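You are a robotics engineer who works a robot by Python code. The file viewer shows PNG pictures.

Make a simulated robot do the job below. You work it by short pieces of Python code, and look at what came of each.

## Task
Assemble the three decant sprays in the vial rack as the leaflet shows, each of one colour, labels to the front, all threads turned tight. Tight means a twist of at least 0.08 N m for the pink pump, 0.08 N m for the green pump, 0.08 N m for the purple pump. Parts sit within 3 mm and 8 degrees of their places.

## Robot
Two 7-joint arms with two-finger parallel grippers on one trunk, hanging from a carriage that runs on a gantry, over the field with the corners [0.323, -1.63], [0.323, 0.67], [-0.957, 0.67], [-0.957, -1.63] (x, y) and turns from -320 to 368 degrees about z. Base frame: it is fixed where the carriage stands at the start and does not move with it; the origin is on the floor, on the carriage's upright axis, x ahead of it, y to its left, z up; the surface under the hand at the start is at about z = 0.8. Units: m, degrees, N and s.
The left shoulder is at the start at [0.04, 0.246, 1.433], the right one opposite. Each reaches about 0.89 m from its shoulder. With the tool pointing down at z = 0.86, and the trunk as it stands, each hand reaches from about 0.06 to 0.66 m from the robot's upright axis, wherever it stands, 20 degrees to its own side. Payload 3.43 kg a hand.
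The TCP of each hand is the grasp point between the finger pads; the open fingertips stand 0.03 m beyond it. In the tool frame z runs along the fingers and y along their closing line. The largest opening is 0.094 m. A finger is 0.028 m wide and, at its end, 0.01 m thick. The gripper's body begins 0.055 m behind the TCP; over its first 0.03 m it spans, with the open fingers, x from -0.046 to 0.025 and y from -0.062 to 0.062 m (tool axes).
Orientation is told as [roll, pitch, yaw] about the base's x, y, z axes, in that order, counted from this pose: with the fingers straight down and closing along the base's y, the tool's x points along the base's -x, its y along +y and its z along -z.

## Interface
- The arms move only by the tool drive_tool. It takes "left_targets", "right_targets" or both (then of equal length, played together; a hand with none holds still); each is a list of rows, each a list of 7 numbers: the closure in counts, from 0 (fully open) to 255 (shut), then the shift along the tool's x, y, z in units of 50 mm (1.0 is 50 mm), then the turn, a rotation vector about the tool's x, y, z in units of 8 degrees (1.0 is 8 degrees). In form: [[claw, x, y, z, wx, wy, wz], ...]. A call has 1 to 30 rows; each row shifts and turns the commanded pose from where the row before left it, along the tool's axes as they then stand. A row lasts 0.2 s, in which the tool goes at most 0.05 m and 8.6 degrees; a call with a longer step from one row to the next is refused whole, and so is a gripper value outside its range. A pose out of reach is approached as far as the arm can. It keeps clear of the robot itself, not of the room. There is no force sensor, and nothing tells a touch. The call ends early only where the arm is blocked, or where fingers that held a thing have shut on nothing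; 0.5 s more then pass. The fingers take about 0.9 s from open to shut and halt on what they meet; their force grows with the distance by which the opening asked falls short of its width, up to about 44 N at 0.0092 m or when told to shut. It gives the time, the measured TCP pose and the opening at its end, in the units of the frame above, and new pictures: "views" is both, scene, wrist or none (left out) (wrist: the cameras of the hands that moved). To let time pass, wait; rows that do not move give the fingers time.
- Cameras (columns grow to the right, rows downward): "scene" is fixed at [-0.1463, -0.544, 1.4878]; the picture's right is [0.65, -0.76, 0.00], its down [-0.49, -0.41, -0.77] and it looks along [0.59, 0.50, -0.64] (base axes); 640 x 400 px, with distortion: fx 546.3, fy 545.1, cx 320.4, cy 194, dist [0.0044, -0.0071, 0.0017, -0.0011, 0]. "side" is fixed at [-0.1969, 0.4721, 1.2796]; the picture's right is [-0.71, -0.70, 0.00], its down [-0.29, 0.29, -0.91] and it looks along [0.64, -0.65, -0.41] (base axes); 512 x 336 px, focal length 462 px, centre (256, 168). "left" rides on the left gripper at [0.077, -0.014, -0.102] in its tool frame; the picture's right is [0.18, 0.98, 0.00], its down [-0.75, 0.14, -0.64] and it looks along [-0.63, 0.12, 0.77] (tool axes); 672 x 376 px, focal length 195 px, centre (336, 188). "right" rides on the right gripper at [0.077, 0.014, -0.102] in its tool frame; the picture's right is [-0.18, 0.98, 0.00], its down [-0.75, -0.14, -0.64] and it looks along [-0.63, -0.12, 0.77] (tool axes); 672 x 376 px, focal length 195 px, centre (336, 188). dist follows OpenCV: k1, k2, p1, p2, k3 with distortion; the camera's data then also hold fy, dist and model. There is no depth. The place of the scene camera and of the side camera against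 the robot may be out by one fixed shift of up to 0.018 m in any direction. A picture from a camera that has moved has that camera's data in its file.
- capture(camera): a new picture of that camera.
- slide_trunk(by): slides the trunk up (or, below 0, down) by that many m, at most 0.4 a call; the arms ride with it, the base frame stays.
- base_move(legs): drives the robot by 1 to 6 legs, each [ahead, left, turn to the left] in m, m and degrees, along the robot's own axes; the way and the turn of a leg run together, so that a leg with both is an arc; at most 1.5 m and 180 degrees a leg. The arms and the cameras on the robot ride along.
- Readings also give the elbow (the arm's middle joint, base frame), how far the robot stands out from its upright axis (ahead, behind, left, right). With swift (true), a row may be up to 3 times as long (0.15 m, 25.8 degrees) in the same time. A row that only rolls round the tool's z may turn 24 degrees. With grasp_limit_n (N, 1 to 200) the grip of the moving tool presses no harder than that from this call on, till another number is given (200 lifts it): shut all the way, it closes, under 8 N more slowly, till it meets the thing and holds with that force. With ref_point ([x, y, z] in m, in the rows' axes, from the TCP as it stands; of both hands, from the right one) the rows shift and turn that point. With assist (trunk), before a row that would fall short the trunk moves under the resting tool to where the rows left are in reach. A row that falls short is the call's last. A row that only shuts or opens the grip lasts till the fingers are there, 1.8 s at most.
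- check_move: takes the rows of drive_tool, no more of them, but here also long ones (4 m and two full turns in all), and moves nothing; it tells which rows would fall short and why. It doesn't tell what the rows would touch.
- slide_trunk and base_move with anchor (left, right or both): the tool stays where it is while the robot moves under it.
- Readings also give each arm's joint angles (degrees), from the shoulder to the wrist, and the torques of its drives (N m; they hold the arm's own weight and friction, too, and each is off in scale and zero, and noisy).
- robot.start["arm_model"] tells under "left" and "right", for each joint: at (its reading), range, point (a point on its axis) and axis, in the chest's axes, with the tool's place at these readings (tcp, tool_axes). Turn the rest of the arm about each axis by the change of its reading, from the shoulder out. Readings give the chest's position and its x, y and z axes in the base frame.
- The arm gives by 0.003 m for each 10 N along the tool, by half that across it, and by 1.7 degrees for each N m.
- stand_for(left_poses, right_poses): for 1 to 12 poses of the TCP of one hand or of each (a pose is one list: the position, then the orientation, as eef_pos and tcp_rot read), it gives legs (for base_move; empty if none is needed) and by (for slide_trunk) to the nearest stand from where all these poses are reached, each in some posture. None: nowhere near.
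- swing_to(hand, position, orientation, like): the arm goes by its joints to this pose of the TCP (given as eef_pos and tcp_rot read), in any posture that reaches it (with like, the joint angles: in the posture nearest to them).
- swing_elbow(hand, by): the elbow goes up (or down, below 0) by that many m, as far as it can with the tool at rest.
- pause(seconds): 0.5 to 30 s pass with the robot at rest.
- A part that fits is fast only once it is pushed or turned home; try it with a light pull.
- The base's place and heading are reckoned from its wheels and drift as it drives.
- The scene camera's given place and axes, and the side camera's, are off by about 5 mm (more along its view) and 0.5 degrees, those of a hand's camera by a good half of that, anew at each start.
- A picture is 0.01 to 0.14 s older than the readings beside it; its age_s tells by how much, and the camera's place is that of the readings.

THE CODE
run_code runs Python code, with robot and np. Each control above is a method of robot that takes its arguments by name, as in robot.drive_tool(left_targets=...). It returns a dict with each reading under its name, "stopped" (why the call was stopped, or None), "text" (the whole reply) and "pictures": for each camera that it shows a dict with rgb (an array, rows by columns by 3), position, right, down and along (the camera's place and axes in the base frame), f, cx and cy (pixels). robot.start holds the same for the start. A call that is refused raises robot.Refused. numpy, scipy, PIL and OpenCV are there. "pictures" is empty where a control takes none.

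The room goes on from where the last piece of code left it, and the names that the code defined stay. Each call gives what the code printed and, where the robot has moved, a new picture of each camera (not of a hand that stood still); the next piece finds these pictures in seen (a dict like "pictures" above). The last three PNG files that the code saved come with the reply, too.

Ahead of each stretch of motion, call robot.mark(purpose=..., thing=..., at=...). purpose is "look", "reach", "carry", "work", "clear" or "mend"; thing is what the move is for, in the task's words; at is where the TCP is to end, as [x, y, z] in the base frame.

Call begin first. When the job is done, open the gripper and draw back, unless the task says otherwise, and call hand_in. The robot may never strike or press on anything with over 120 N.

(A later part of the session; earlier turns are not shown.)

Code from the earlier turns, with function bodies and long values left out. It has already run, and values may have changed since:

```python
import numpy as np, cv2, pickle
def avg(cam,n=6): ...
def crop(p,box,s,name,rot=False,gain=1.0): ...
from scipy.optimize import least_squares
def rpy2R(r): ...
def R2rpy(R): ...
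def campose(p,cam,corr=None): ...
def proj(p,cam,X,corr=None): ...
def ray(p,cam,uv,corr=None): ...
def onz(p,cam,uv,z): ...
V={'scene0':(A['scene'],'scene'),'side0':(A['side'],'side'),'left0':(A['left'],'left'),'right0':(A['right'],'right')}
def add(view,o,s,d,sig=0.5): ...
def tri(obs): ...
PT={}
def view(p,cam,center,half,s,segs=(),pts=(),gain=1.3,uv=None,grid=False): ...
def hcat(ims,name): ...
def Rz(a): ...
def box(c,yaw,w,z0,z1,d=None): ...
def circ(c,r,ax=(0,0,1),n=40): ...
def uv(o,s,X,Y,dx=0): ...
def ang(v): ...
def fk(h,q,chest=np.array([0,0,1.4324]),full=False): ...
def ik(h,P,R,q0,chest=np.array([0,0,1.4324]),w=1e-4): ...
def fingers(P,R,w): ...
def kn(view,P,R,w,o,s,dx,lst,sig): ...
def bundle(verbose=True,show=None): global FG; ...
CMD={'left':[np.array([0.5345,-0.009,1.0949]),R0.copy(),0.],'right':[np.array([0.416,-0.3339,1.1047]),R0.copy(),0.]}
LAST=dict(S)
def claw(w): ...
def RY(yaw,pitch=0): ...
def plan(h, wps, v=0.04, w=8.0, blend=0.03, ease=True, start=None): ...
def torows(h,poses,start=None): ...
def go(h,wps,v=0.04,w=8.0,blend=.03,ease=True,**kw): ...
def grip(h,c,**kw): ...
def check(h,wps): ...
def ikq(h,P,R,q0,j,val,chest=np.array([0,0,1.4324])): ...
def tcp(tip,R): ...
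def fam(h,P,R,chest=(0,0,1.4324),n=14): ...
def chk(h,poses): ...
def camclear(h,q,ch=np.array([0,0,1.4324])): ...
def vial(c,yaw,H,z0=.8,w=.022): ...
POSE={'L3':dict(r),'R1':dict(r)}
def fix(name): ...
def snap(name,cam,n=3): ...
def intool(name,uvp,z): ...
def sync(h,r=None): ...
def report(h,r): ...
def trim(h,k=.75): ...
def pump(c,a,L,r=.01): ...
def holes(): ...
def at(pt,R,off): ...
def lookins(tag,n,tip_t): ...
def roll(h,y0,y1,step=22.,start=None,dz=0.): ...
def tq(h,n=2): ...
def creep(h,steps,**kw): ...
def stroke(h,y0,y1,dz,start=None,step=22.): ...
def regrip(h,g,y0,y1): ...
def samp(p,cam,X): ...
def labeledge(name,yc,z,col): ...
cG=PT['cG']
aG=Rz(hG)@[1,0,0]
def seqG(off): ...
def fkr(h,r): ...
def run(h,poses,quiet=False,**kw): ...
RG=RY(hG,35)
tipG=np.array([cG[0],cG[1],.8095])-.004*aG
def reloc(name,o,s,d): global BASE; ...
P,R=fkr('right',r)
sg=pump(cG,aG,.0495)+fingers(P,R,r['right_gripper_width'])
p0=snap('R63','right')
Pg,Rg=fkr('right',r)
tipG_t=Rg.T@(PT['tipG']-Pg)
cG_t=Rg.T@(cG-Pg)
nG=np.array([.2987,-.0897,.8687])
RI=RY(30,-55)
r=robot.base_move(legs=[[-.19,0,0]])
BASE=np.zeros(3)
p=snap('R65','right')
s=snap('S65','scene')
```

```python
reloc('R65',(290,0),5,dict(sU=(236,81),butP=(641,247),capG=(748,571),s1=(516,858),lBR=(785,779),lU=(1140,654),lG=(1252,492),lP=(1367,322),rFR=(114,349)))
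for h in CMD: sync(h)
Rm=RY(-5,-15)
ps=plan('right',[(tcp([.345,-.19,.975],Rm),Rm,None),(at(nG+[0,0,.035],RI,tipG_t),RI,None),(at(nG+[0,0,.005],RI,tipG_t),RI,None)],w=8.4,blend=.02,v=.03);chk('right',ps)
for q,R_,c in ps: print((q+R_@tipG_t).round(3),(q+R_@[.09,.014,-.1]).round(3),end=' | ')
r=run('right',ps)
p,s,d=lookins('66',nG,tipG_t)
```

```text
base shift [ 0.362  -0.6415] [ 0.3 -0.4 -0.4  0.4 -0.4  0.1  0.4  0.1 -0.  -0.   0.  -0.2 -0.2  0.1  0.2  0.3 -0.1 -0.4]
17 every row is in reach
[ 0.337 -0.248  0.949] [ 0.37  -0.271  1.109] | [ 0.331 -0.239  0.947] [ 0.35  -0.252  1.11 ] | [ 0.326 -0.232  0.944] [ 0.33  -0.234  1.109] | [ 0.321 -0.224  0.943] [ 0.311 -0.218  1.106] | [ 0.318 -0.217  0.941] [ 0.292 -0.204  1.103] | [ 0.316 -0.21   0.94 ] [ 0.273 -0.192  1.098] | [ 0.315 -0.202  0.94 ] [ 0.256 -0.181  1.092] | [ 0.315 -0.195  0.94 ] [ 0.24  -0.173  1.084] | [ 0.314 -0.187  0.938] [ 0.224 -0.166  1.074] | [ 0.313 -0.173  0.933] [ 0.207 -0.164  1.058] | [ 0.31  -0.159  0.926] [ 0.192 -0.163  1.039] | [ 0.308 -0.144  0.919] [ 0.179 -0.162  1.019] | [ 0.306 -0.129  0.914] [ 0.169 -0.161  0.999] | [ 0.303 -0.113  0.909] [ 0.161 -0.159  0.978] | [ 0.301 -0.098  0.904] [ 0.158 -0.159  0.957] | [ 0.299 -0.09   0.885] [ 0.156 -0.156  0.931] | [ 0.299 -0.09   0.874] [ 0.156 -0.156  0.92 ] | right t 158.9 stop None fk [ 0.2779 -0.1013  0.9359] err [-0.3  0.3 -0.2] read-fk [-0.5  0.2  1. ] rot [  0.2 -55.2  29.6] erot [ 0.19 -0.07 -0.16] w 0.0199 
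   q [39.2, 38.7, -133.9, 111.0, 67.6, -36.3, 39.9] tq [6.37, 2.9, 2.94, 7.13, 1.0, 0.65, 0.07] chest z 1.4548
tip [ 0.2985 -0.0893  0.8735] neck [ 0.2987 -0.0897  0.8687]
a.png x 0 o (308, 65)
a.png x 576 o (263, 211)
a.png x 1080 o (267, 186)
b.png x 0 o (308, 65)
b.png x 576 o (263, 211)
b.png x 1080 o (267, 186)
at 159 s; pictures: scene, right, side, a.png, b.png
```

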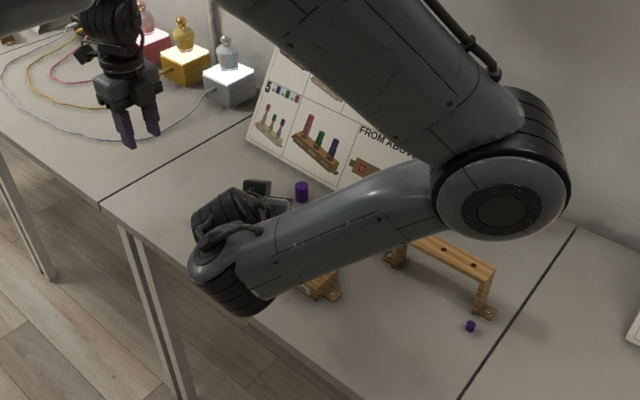

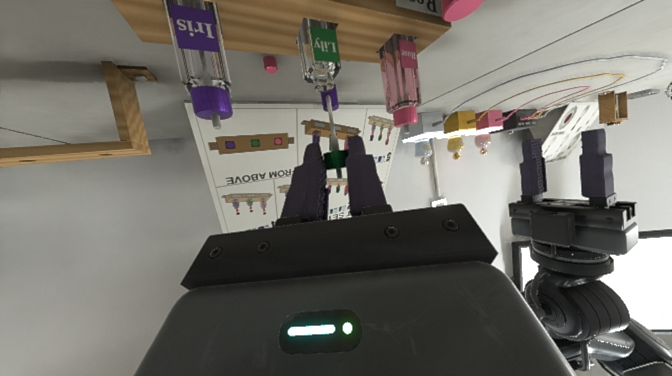

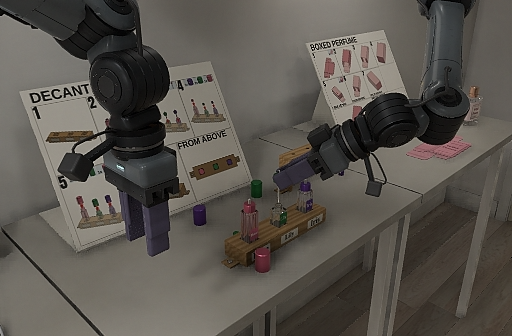

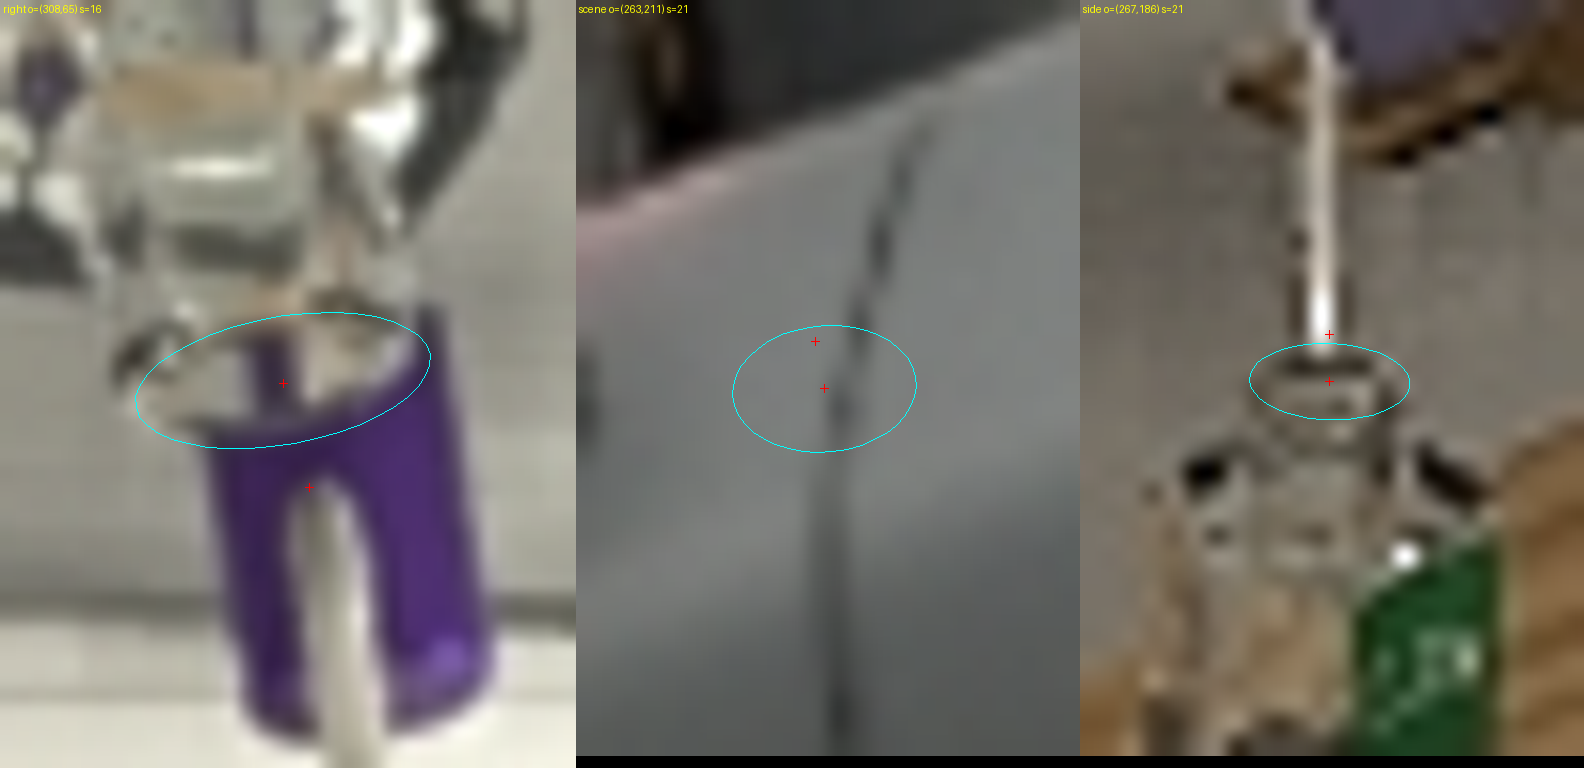

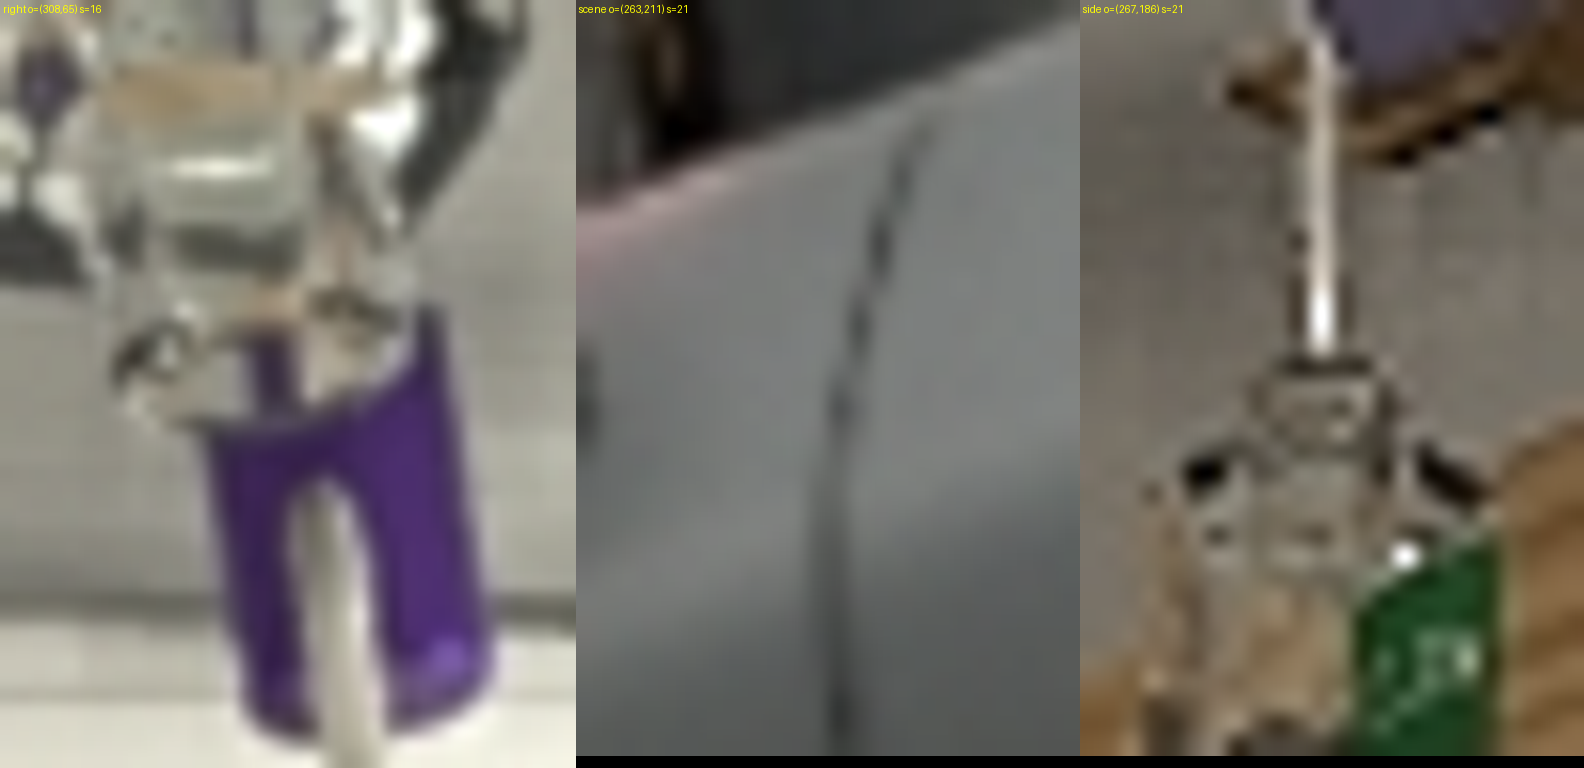

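```python
lookins('67',nG,tipG_t);
```

```text
tip [ 0.2985 -0.0893  0.8735] neck [ 0.2987 -0.0897  0.8687]
a.png x 0 o (308, 65)
a.png x 576 o (263, 211)
a.png x 1080 o (267, 186)
b.png x 0 o (308, 65)
b.png x 576 o (263, 211)
b.png x 1080 o (267, 186)
at 159 s; pictures: a.png, b.png
```

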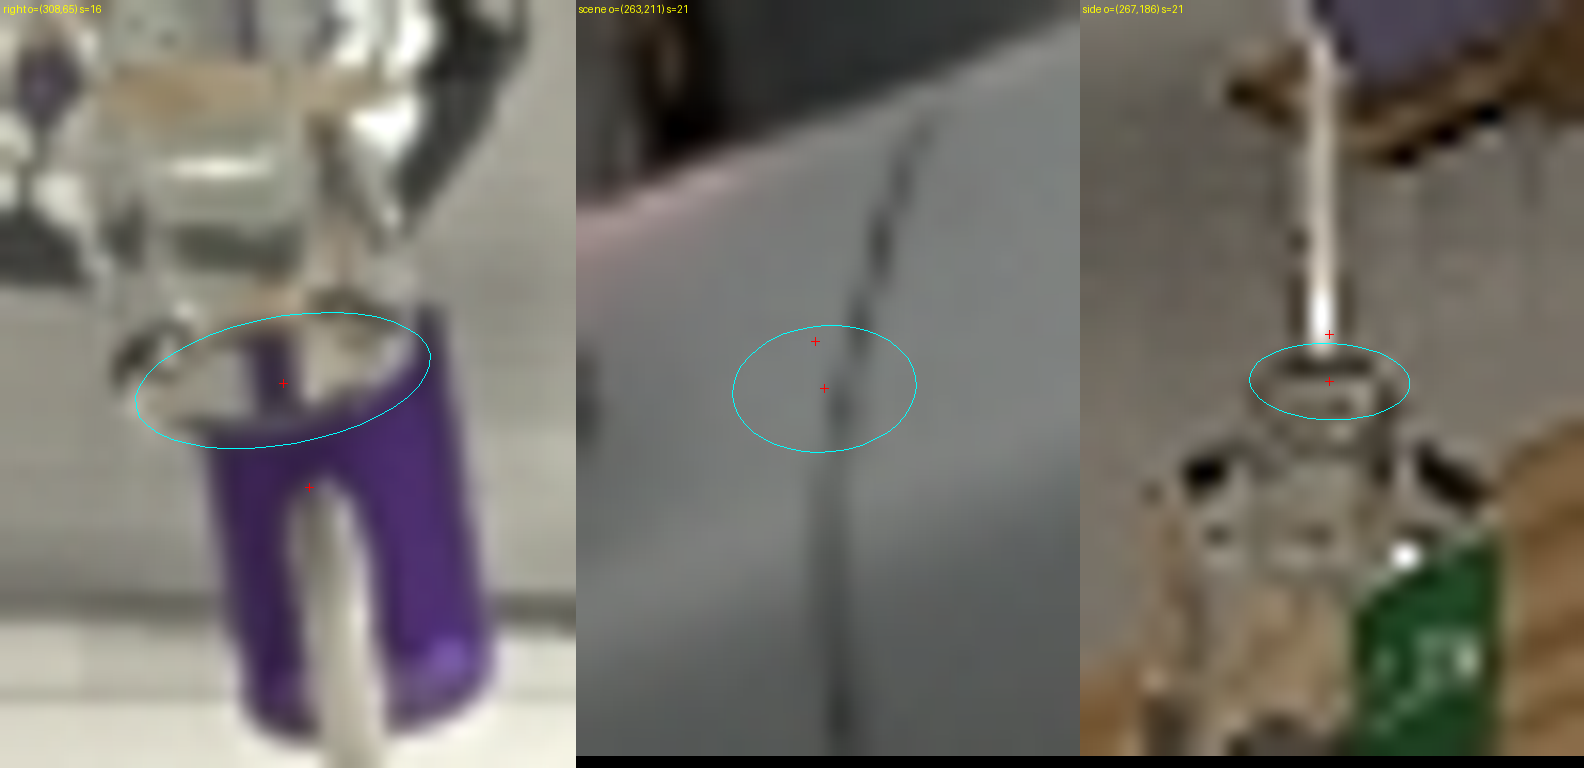

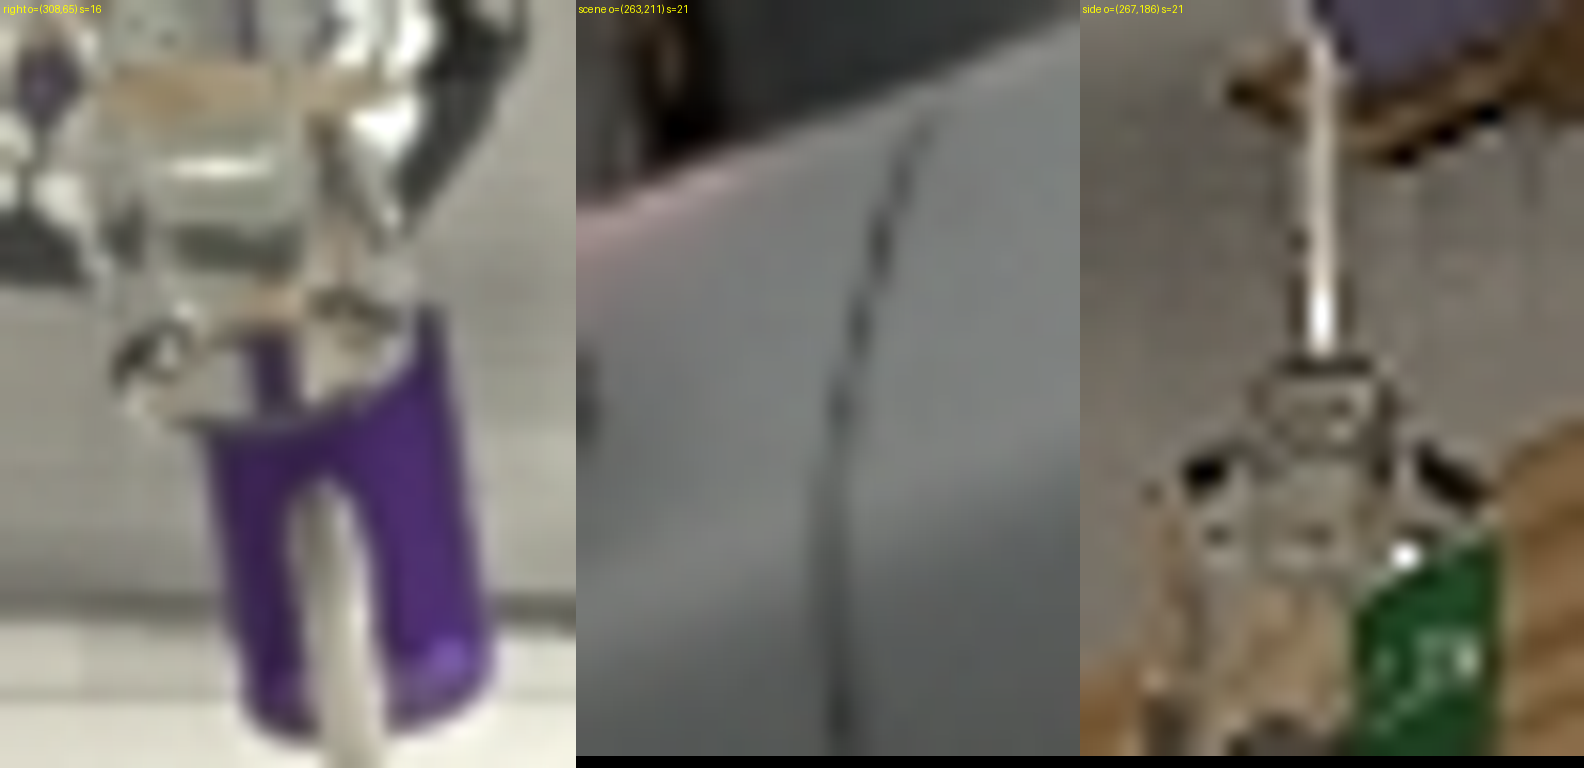

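```python
p0=CMD['right'][0].copy();sh=np.array([.0007,-.0012,0])
pe=p0+sh+[0,0,-(0.8735-(nG[2]-0.040))]
robot.mark(purpose='carry',thing='green pump',at=pe.tolist())
go('right',[(p0+sh+[0,0,-.002],None,None),(pe,None,None)],v=.009,blend=.001)
p=snap('R68','right');d=snap('D68','side')
P,R=fkr('right',LAST);t=P+R@tipG_t;print(t)
sg=[circ(nG,.007)]
hcat([view(p,'right',nG,(36,44),9,sg,pts=[t,nG],gain=1.4),view(d,'side',nG,(22,30),13,sg,pts=[t,nG],gain=1.5)],'a.png')
hcat([view(p,'right',nG,(36,44),9,gain=1.4),view(d,'side',nG,(22,30),13,gain=1.5)],'b.png')
```

```text
right t 160.6 stop None fk [ 0.2777 -0.1022  0.8905] err [-1.1  0.6 -0.9] read-fk [ 1.3 -0.3  0.5] rot [  0.3 -55.1  29.6] erot [ 0.2   0.02 -0.11] w 0.0199 
   q [28.8, 39.6, -121.8, 101.9, 58.9, -29.6, 42.4] tq [5.19, 3.02, 2.82, 7.3, 1.2, 0.71, 0.04] chest z 1.4552
[ 0.2983 -0.0901  0.8281]
a.png x 0 o (300, 105)
a.png x 648 o (257, 174)
b.png x 0 o (300, 105)
b.png x 648 o (257, 174)
at 161 s; pictures: scene, right, side, a.png, b.png
```

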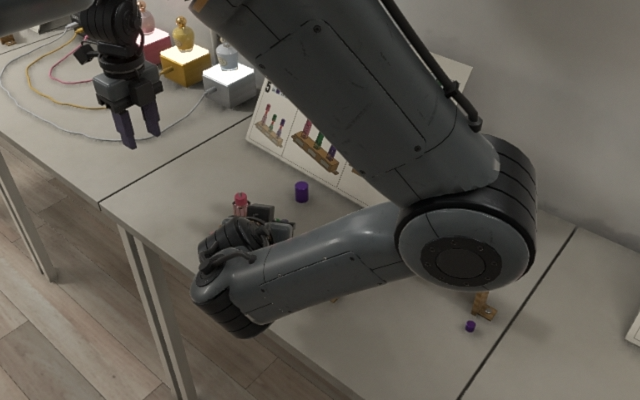

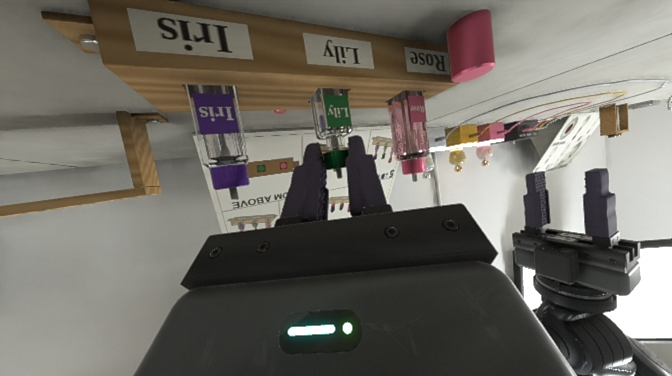

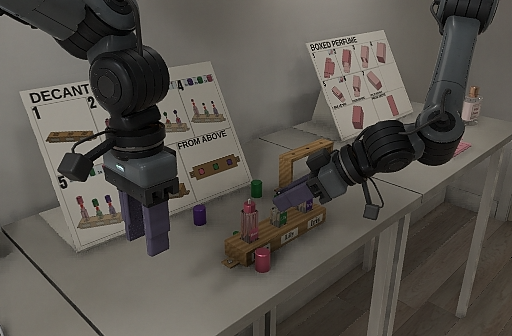

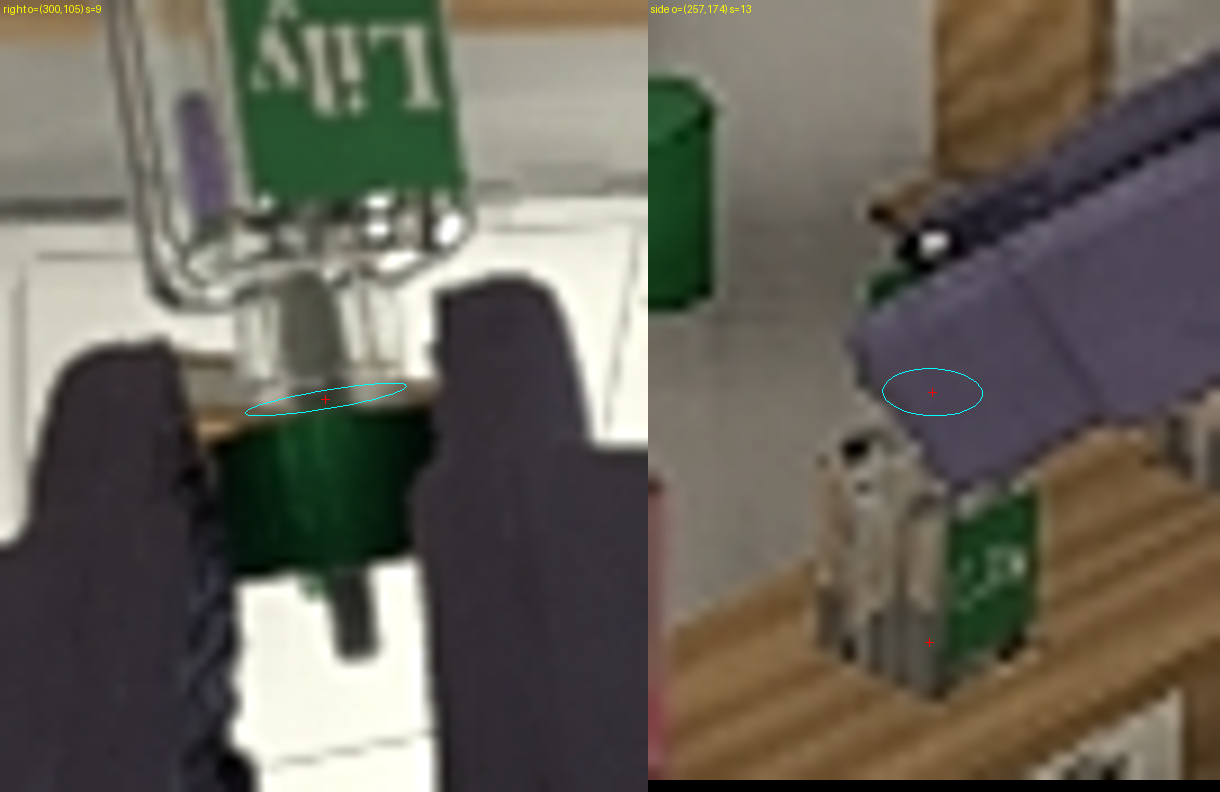

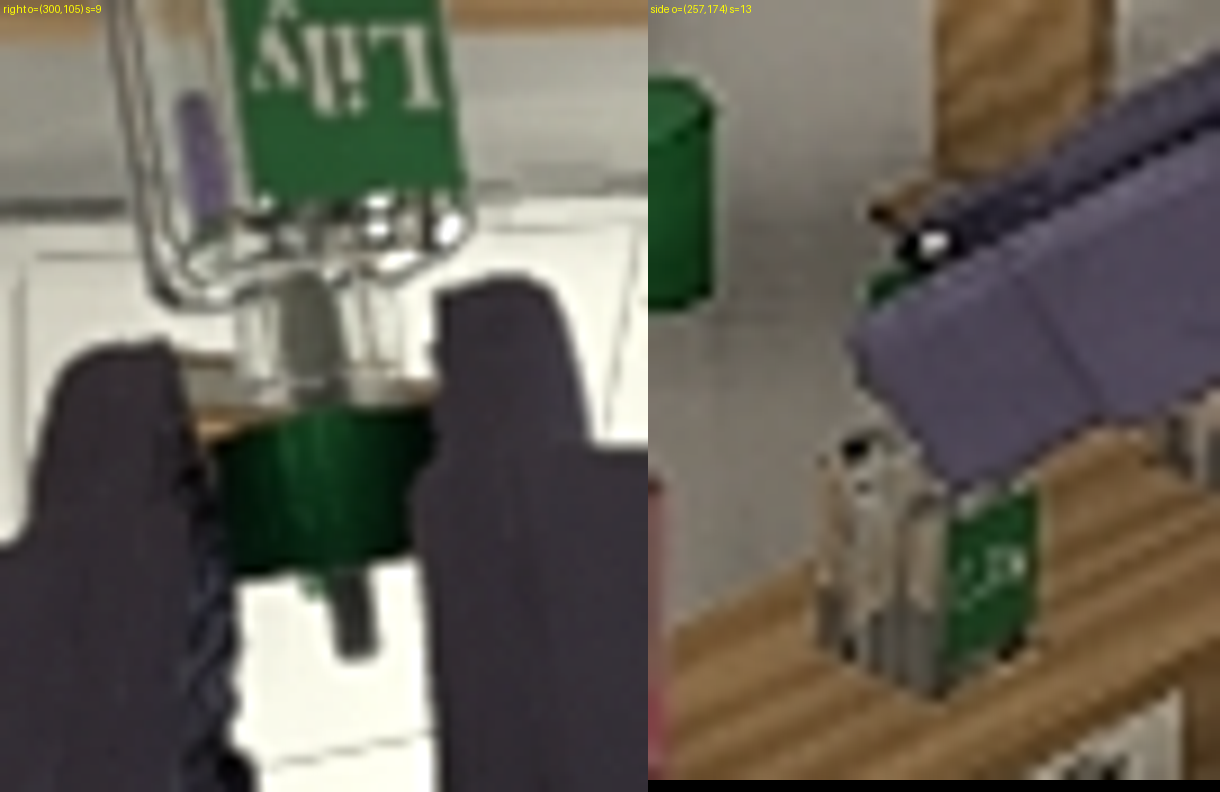

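```python
pe=CMD['right'][0]+[0,0,-.0052]
robot.mark(purpose='carry',thing='green pump',at=pe.tolist())
go('right',[(pe,None,None)],v=.003)
p=snap('R69','right')
robot.mark(purpose='clear',thing='green pump',at=pe.tolist())
grip('right',claw(.034))
q=snap('R70','right');d=snap('D70','side')
sg=[circ(nG,.007)]
hcat([view(p,'right',nG,(30,40),9,sg,pts=[nG],gain=1.4),view(q,'right',nG,(30,40),9,sg,pts=[nG],gain=1.4),view(d,'side',nG,(18,28),13,sg,pts=[nG],gain=1.5)],'a.png')
c=np.array([nG[0],nG[1],0]);n=nG[2]
wps=[(tcp(c+[0,0,n+.012],RY(36,-35)),RY(36,-35),None),(tcp(c+[0,0,n+.005],RY(100)),RY(100),None)]
ps=plan('right',wps,blend=.005)
ps+=roll('right',100,290,start=ps[-1]);ps+=[(np.array([c[0],c[1],n+.027]),RY(300),claw(.03))]
chk('right',ps)
```

```text
right t 161.4 stop None fk [ 0.2782 -0.1027  0.8875] err [-0.7  0.1  1.4] read-fk [ 0.  -0.   0.6] rot [  0.6 -55.3  29.2] erot [ 0.45 -0.06 -0.23] w 0.0198 
   q [28.5, 39.4, -121.6, 101.1, 58.8, -29.1, 43.0] tq [3.66, 3.15, 2.06, 4.82, 0.41, 0.09, -0.01] chest z 1.4549
right t 162.2 stop None fk [ 0.279  -0.1026  0.8857] err [ 0.1  0.2 -0.5] read-fk [-0.5 -0.5  1.1] rot [  0.3 -54.9  29.5] erot [ 0.11  0.19 -0.21] w 0.034 
   q [28.6, 39.3, -121.5, 100.9, 58.3, -29.5, 43.2] tq [5.44, 2.8, 3.32, 7.26, 1.08, 0.62, -0.02] chest z 1.4546
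a.png x 0 o (308, 113)
a.png x 540 o (308, 115)
a.png x 1080 o (261, 176)
24 every row is in reach
at 162 s; pictures: scene, right, side, a.png
```

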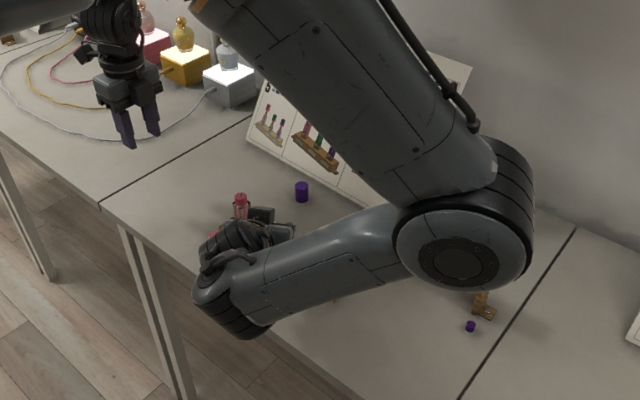

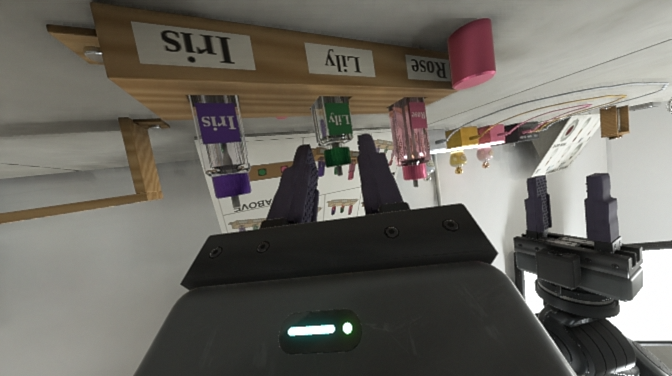

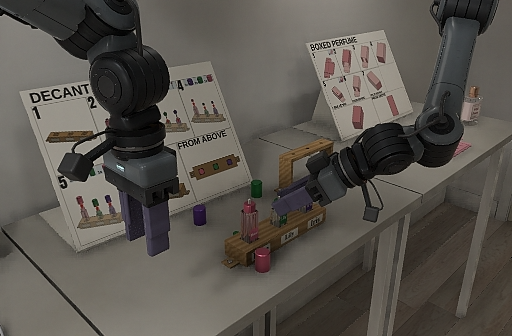

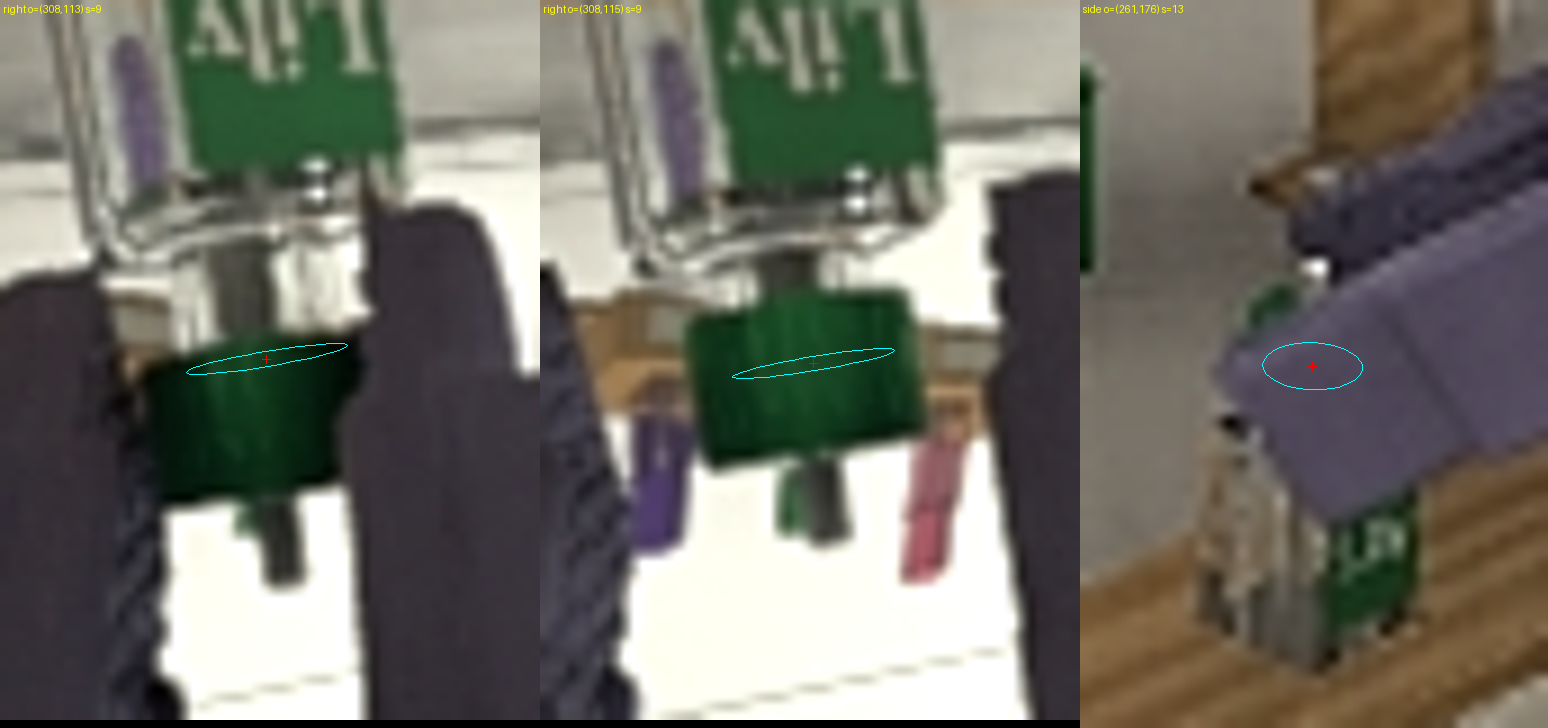

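```python
robot.mark(purpose='reach',thing='green pump',at=ps[-1][0].tolist())
run('right',ps)
p=snap('R71','right');s=snap('S71','scene');d=snap('D71','side')
P,R=fkr('right',LAST)
top=nG+[0,0,.008]
sg=[circ(top,.01)]+fingers(P,R,LAST['right_gripper_width'])
hcat([view(p,'right',top,(40,36),8,sg,pts=[top,top+[0,0,.008]],gain=1.6),view(s,'scene',top,(20,26),11,sg,pts=[top],gain=1.6),view(d,'side',top,(20,26),11,sg,pts=[top],gain=1.6)],'a.png')
```

```text
Traceback (most recent call last):
  File "code84", line 2, in <module>
    run('right',ps)
    ~~~^^^^^^^^^^^^
  File "code75", line 11, in run
    r=robot.drive_tool(**{h+'_targets':torows(h,ps)},**kw);r['base']=BASE
Refused: row 24 steps farther than a row can; nothing moved
at 162 s; pictures: scene, side
```

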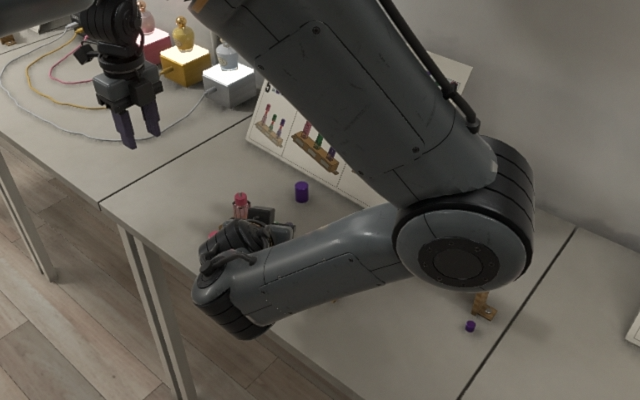

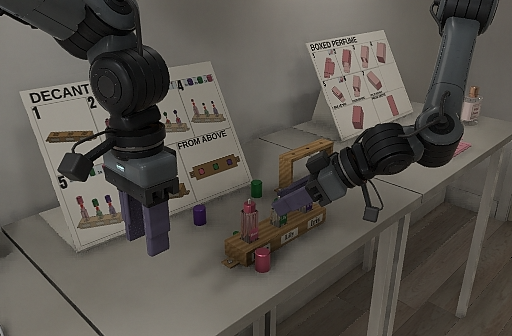

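```python
ps=ps[:-1]+[(np.array([c[0],c[1],n+.030]),RY(296),claw(.03)),(np.array([c[0],c[1],n+.027]),RY(300),claw(.03))]
robot.mark(purpose='reach',thing='green pump',at=ps[-1][0].tolist())
run('right',ps)
p=snap('R71','right');s=snap('S71','scene');d=snap('D71','side')
P,R=fkr('right',LAST)
top=nG+[0,0,.008]
sg=[circ(top,.01)]+fingers(P,R,LAST['right_gripper_width'])
hcat([view(p,'right',top,(40,36),8,sg,pts=[top,top+[0,0,.008]],gain=1.6),view(s,'scene',top,(20,26),11,sg,pts=[top],gain=1.6),view(d,'side',top,(20,26),11,sg,pts=[top],gain=1.6)],'a.png')
```

```text
right t 167.6 stop None fk [ 0.2978 -0.0894  0.8947] err [-0.9  0.3 -1. ] read-fk [0.7 0.6 0.9] rot [ -0.2  -0.1 -60.1] erot [-0.2   0.1  -0.12] w 0.0297 
   q [71.4, 16.3, -127.2, 101.5, -51.1, -25.3, -127.4] tq [14.2, -1.53, 6.91, 3.55, 0.02, 0.08, 0.03] chest z 1.4544
a.png x 0 o (298, 129)
a.png x 640 o (255, 200)
a.png x 1080 o (259, 174)
at 168 s; pictures: scene, right, side, a.png
```

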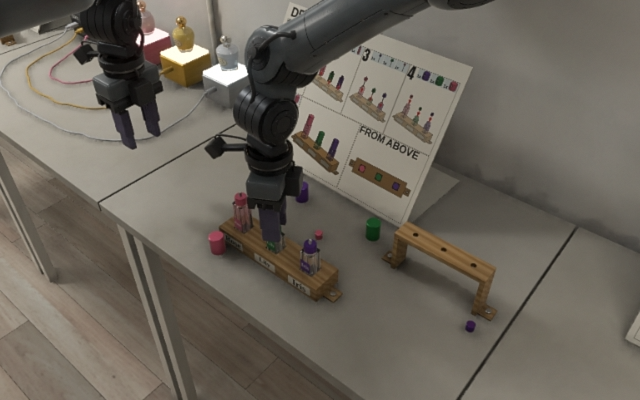

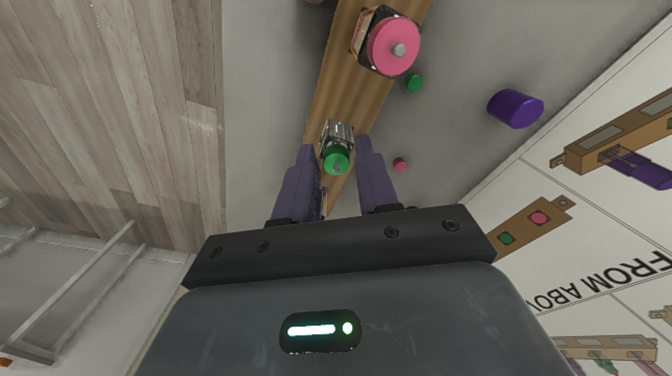

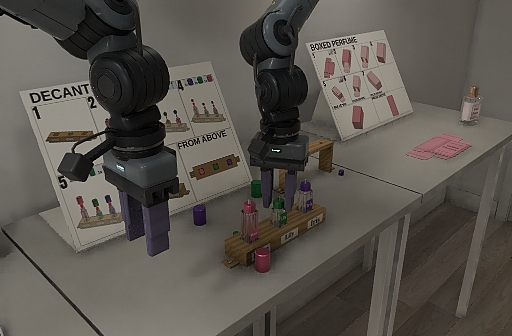

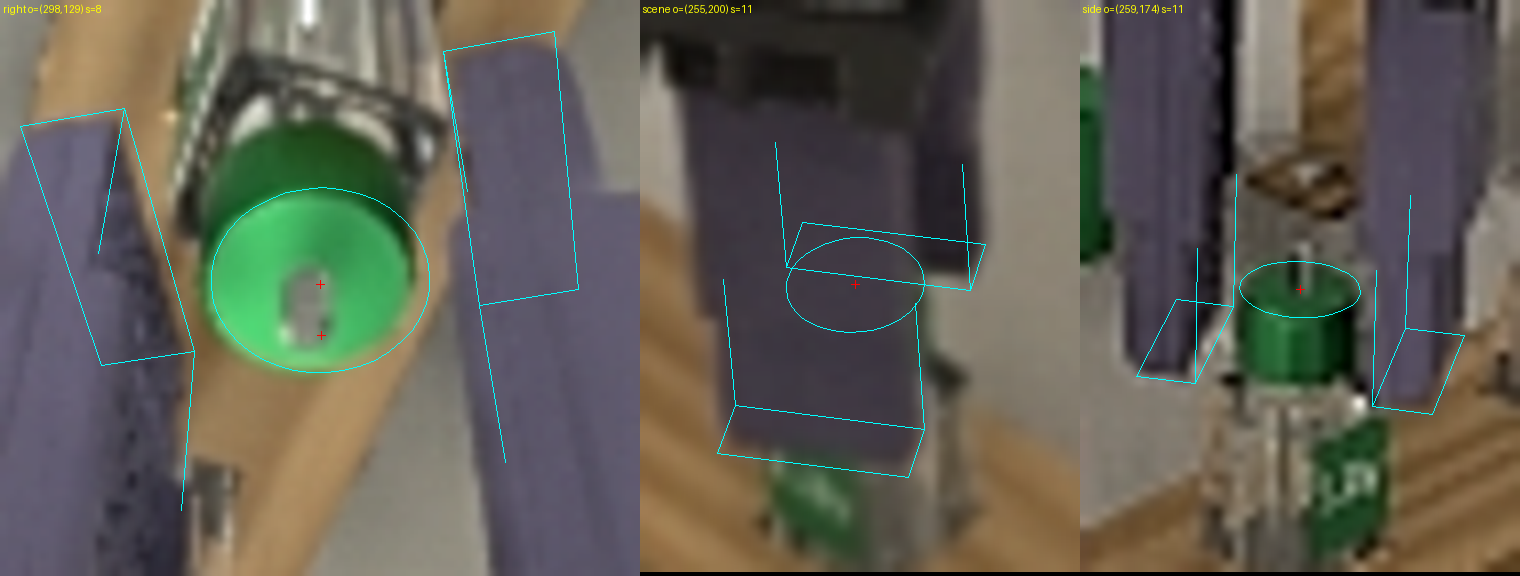

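```python
cG=np.array([.2984,-.0899,0])
robot.mark(purpose='work',thing='green pump',at=(cG+[0,0,.8917]).tolist())
st=(cG+[0,0,.8957],RY(300),255)
run('right',[st,st],grasp_limit_n=12)
run('right',stroke('right',300,10,.0022))
d1=snap('D72','side')
run('right',regrip('right',cG+[0,0,.8938],10,300))
grip('right',255)
run('right',stroke('right',300,10,.0018))
d2=snap('D73','side');p=snap('R73','right')
hcat([view(x,'side',nG,(16,24),14,[circ(nG+[0,0,.008],.01)],gain=1.8) for x in (V['D71'][0],d1,d2)],'a.png')
```

```text
right t 169.2 stop None fk [ 0.2986 -0.0904  0.8953] err [ 0.2 -0.5 -0.4] read-fk [-0.2  1.5  0.8] rot [ -0.1  -0.3 -60.3] erot [-0.3  -0.03 -0.3 ] w 0.0201 
   q [71.5, 16.4, -127.2, 101.6, -51.2, -25.4, -127.2] tq [14.07, -0.9, 6.87, 3.83, 0.05, 0.15, 0.03] chest z 1.4551
right t 173.0 stop None fk [ 0.2982 -0.0899  0.8937] err [-0.2  0.   0.2] read-fk [ 0.6 -1.1 -0.5] rot [0.1 0.2 9.8] erot [ 0.08  0.2  -0.22] w 0.0192 
   q [38.4, 26.9, -81.9, 97.3, -75.5, -46.4, 141.1] tq [11.22, -0.49, 6.73, 5.74, -0.03, 0.08, 0.04] chest z 1.4546
right t 178.5 stop None fk [ 0.2989 -0.0899  0.8932] err [ 0.5 -0.  -0.6] read-fk [-0.8  1.1  0.6] rot [ -0.1  -0.2 -60.1] erot [-0.16 -0.03 -0.12] w 0.02 
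   q [71.1, 16.5, -127.0, 101.2, -51.0, -25.5, -127.9] tq [14.81, -1.51, 7.46, 2.86, 0.23, -0.05, 0.09] chest z 1.4553
right t 178.8 stop None fk [ 0.2985 -0.0903  0.8932] err [ 0.1 -0.4 -0.6] read-fk [-0.3  1.6  0.6] rot [ -0.2  -0.2 -60.2] erot [-0.23  0.09 -0.18] w 0.02 
   q [71.1, 16.5, -127.0, 101.2, -51.1, -25.4, -127.8] tq [14.87, -1.61, 7.64, 2.88, 0.25, -0.06, 0.03] chest z 1.4553
right t 182.6 stop None fk [ 0.2989 -0.0904  0.8922] err [ 0.5 -0.5  0.2] read-fk [0.1 1.  0.4] rot [ 0.1  0.2 10. ] erot [ 0.03  0.18 -0.04] w 0.0202 
   q [36.8, 26.8, -79.8, 96.8, -76.1, -47.5, 139.6] tq [11.13, -0.78, 6.64, 6.17, -0.02, 0.08, -0.03] chest z 1.4548
a.png x 0 o (263, 180)
a.png x 448 o (263, 180)
a.png x 896 o (263, 180)
at 183 s; pictures: scene, right, side, a.png
```

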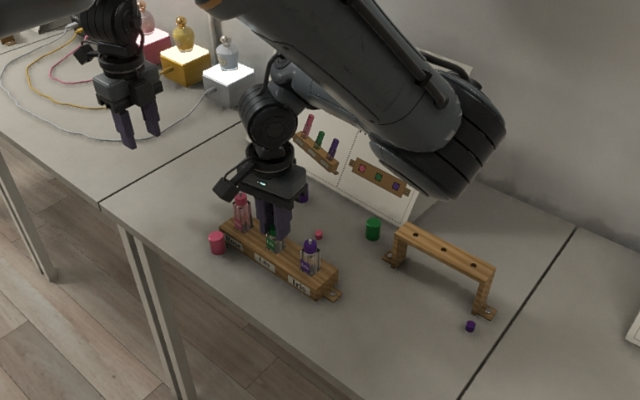

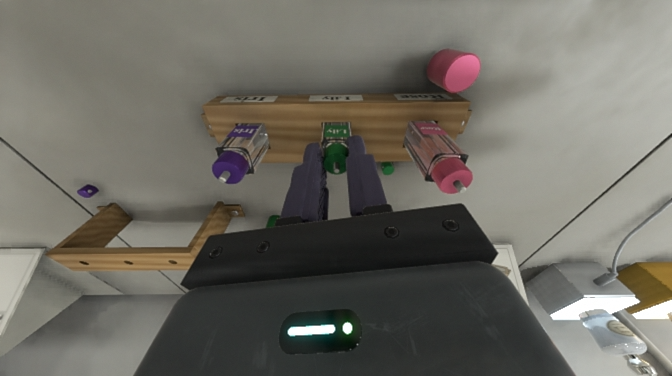

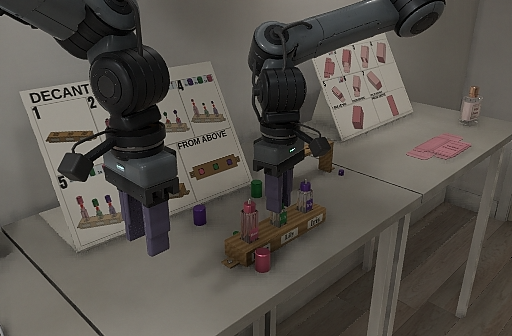

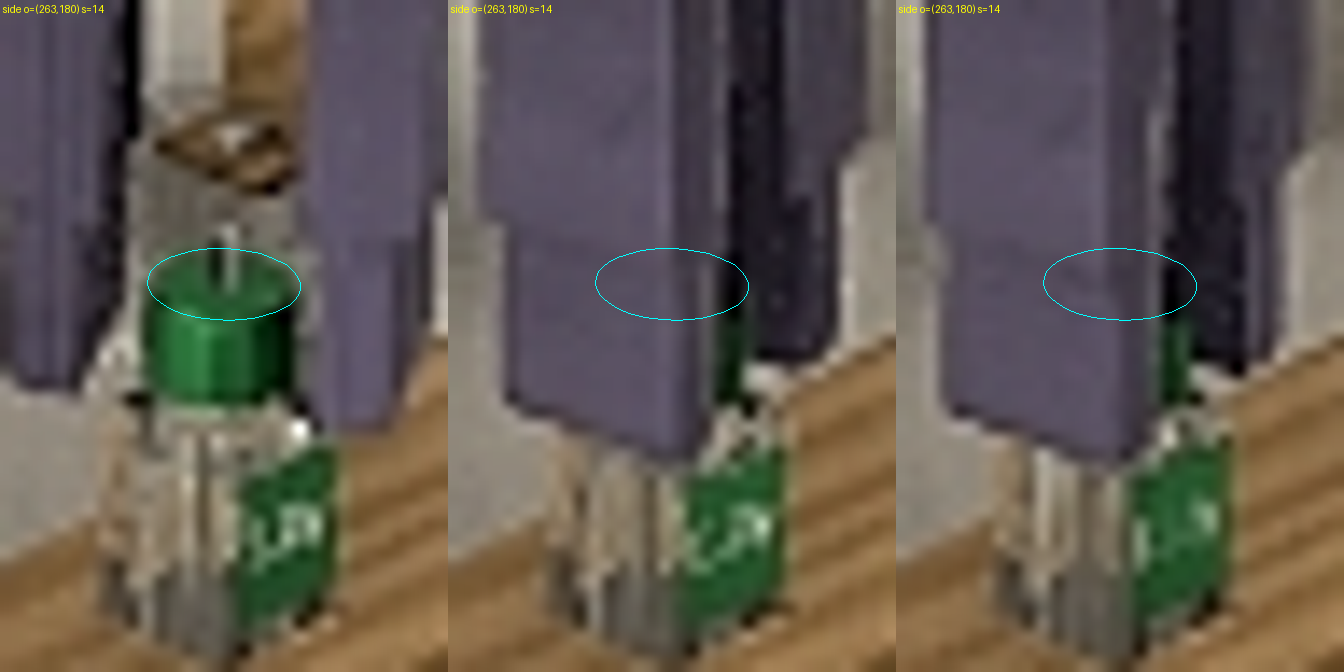

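```python
robot.mark(purpose='work',thing='green pump',at=(cG+[0,0,.8921]).tolist())
run('right',regrip('right',cG+[0,0,.8930],10,200),grasp_limit_n=20)
grip('right',255)
run('right',stroke('right',200,70,.0009,step=18))
tq('right',1)
p=snap('R74','right');d=snap('D74','side')
hcat([view(p,'right',nG,(30,30),9,[circ(nG+[0,0,.003],.01)],pts=[nG+[0,0,.0118]],gain=1.8),view(d,'side',nG,(16,24),12,[circ(nG+[0,0,.003],.01)],gain=1.8)],'a.png')
```

```text
right t 186.9 stop None fk [ 0.2987 -0.09    0.8924] err [ 0.3 -0.1 -0.6] read-fk [ 0.9 -0.3 -0.3] rot [  -0.3   -0.1 -160.3] erot [ 0.22  0.21 -0.26] w 0.0194 
   q [64.5, 21.1, -117.7, 100.3, -56.6, -29.4, -33.4] tq [13.37, -1.4, 7.08, 4.23, -0.08, 0.05, 0.1] chest z 1.4551
right t 187.2 stop None fk [ 0.2989 -0.0905  0.8924] err [ 0.5 -0.6 -0.6] read-fk [ 0.6  0.3 -0.3] rot [  -0.2   -0.1 -160.2] erot [ 0.11  0.13 -0.21] w 0.0194 
   q [64.5, 21.1, -117.7, 100.3, -56.7, -29.5, -33.4] tq [13.47, -1.65, 6.77, 4.2, -0.03, 0.1, 0.03] chest z 1.4551
right t 189.4 stop None fk [ 0.2988 -0.0905  0.8926] err [ 0.4 -0.6  0.5] read-fk [-0.1 -0.4 -0.6] rot [ 0.1  0.2 69.9] erot [-0.19  0.19 -0.12] w 0.0194 
   q [45.5, 26.6, -91.6, 97.8, -71.1, -41.7, 84.9] tq [12.86, -1.07, 7.69, 5.08, 0.38, -0.13, 0.06] chest z 1.4549
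tq7 [0.02]
a.png x 0 o (307, 130)
a.png x 540 o (263, 180)
at 190 s; pictures: scene, right, side, a.png
```

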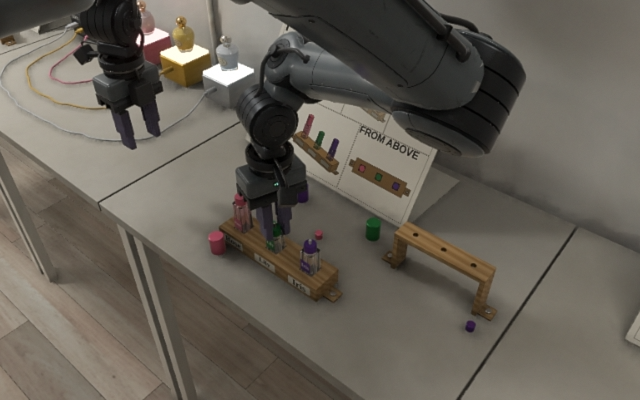

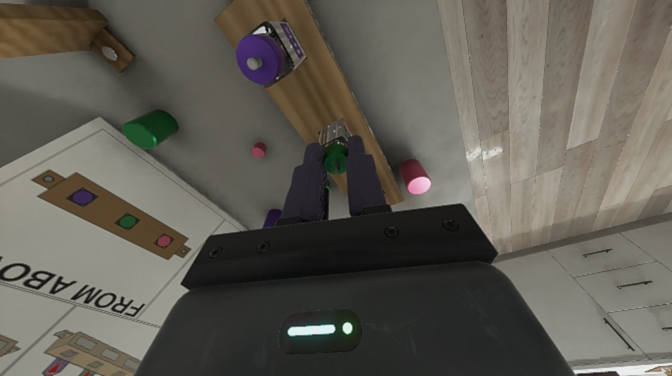

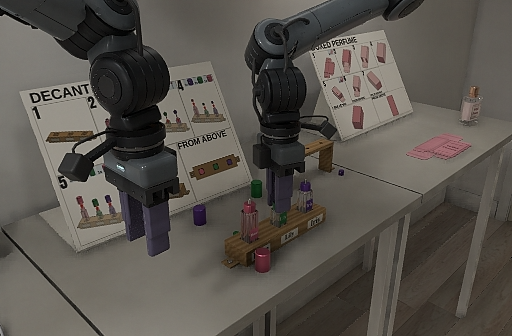

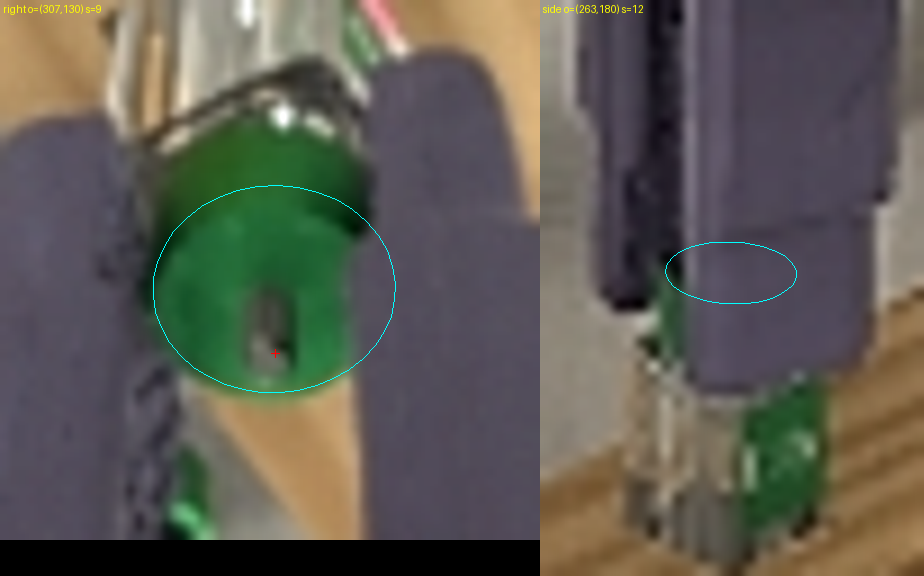

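```python
robot.mark(purpose='work',thing='green pump',at=(cG+[0,0,.8921]).tolist())
yaw=70
for i in range(4):
    r=creep('right',[5,5,5]);yaw-=15
    if r['right_joint torques'][6]>.11:
        t=tq('right',1)
        if (t[6]+r['right_joint torques'][6])/2>.14: break
print(yaw)
p=snap('R75','right');d=snap('D75','side')
hcat([view(p,'right',nG,(30,30),9,[circ(nG+[0,0,.003],.01)],pts=[nG+[0,0,.0118]],gain=1.8),view(d,'side',nG,(16,24),12,[circ(nG+[0,0,.003],.01)],gain=1.8)],'a.png')
```

```text
right t 190.8 stop None fk [ 0.2993 -0.0908  0.8925] err [ 0.9 -0.9  0.4] read-fk [-0.6  0.1 -0.5] rot [-0.   0.1 55.2] erot [-0.11  0.05  0.17] w 0.0194 
   q [43.2, 26.9, -88.5, 97.6, -72.3, -43.3, 98.1] tq [12.77, -1.35, 7.94, 5.3, 0.46, -0.25, 0.17] chest z 1.4549
tq7 [0.17]
55
a.png x 0 o (309, 130)
a.png x 540 o (263, 180)
at 191 s; pictures: scene, right, side, a.png
```

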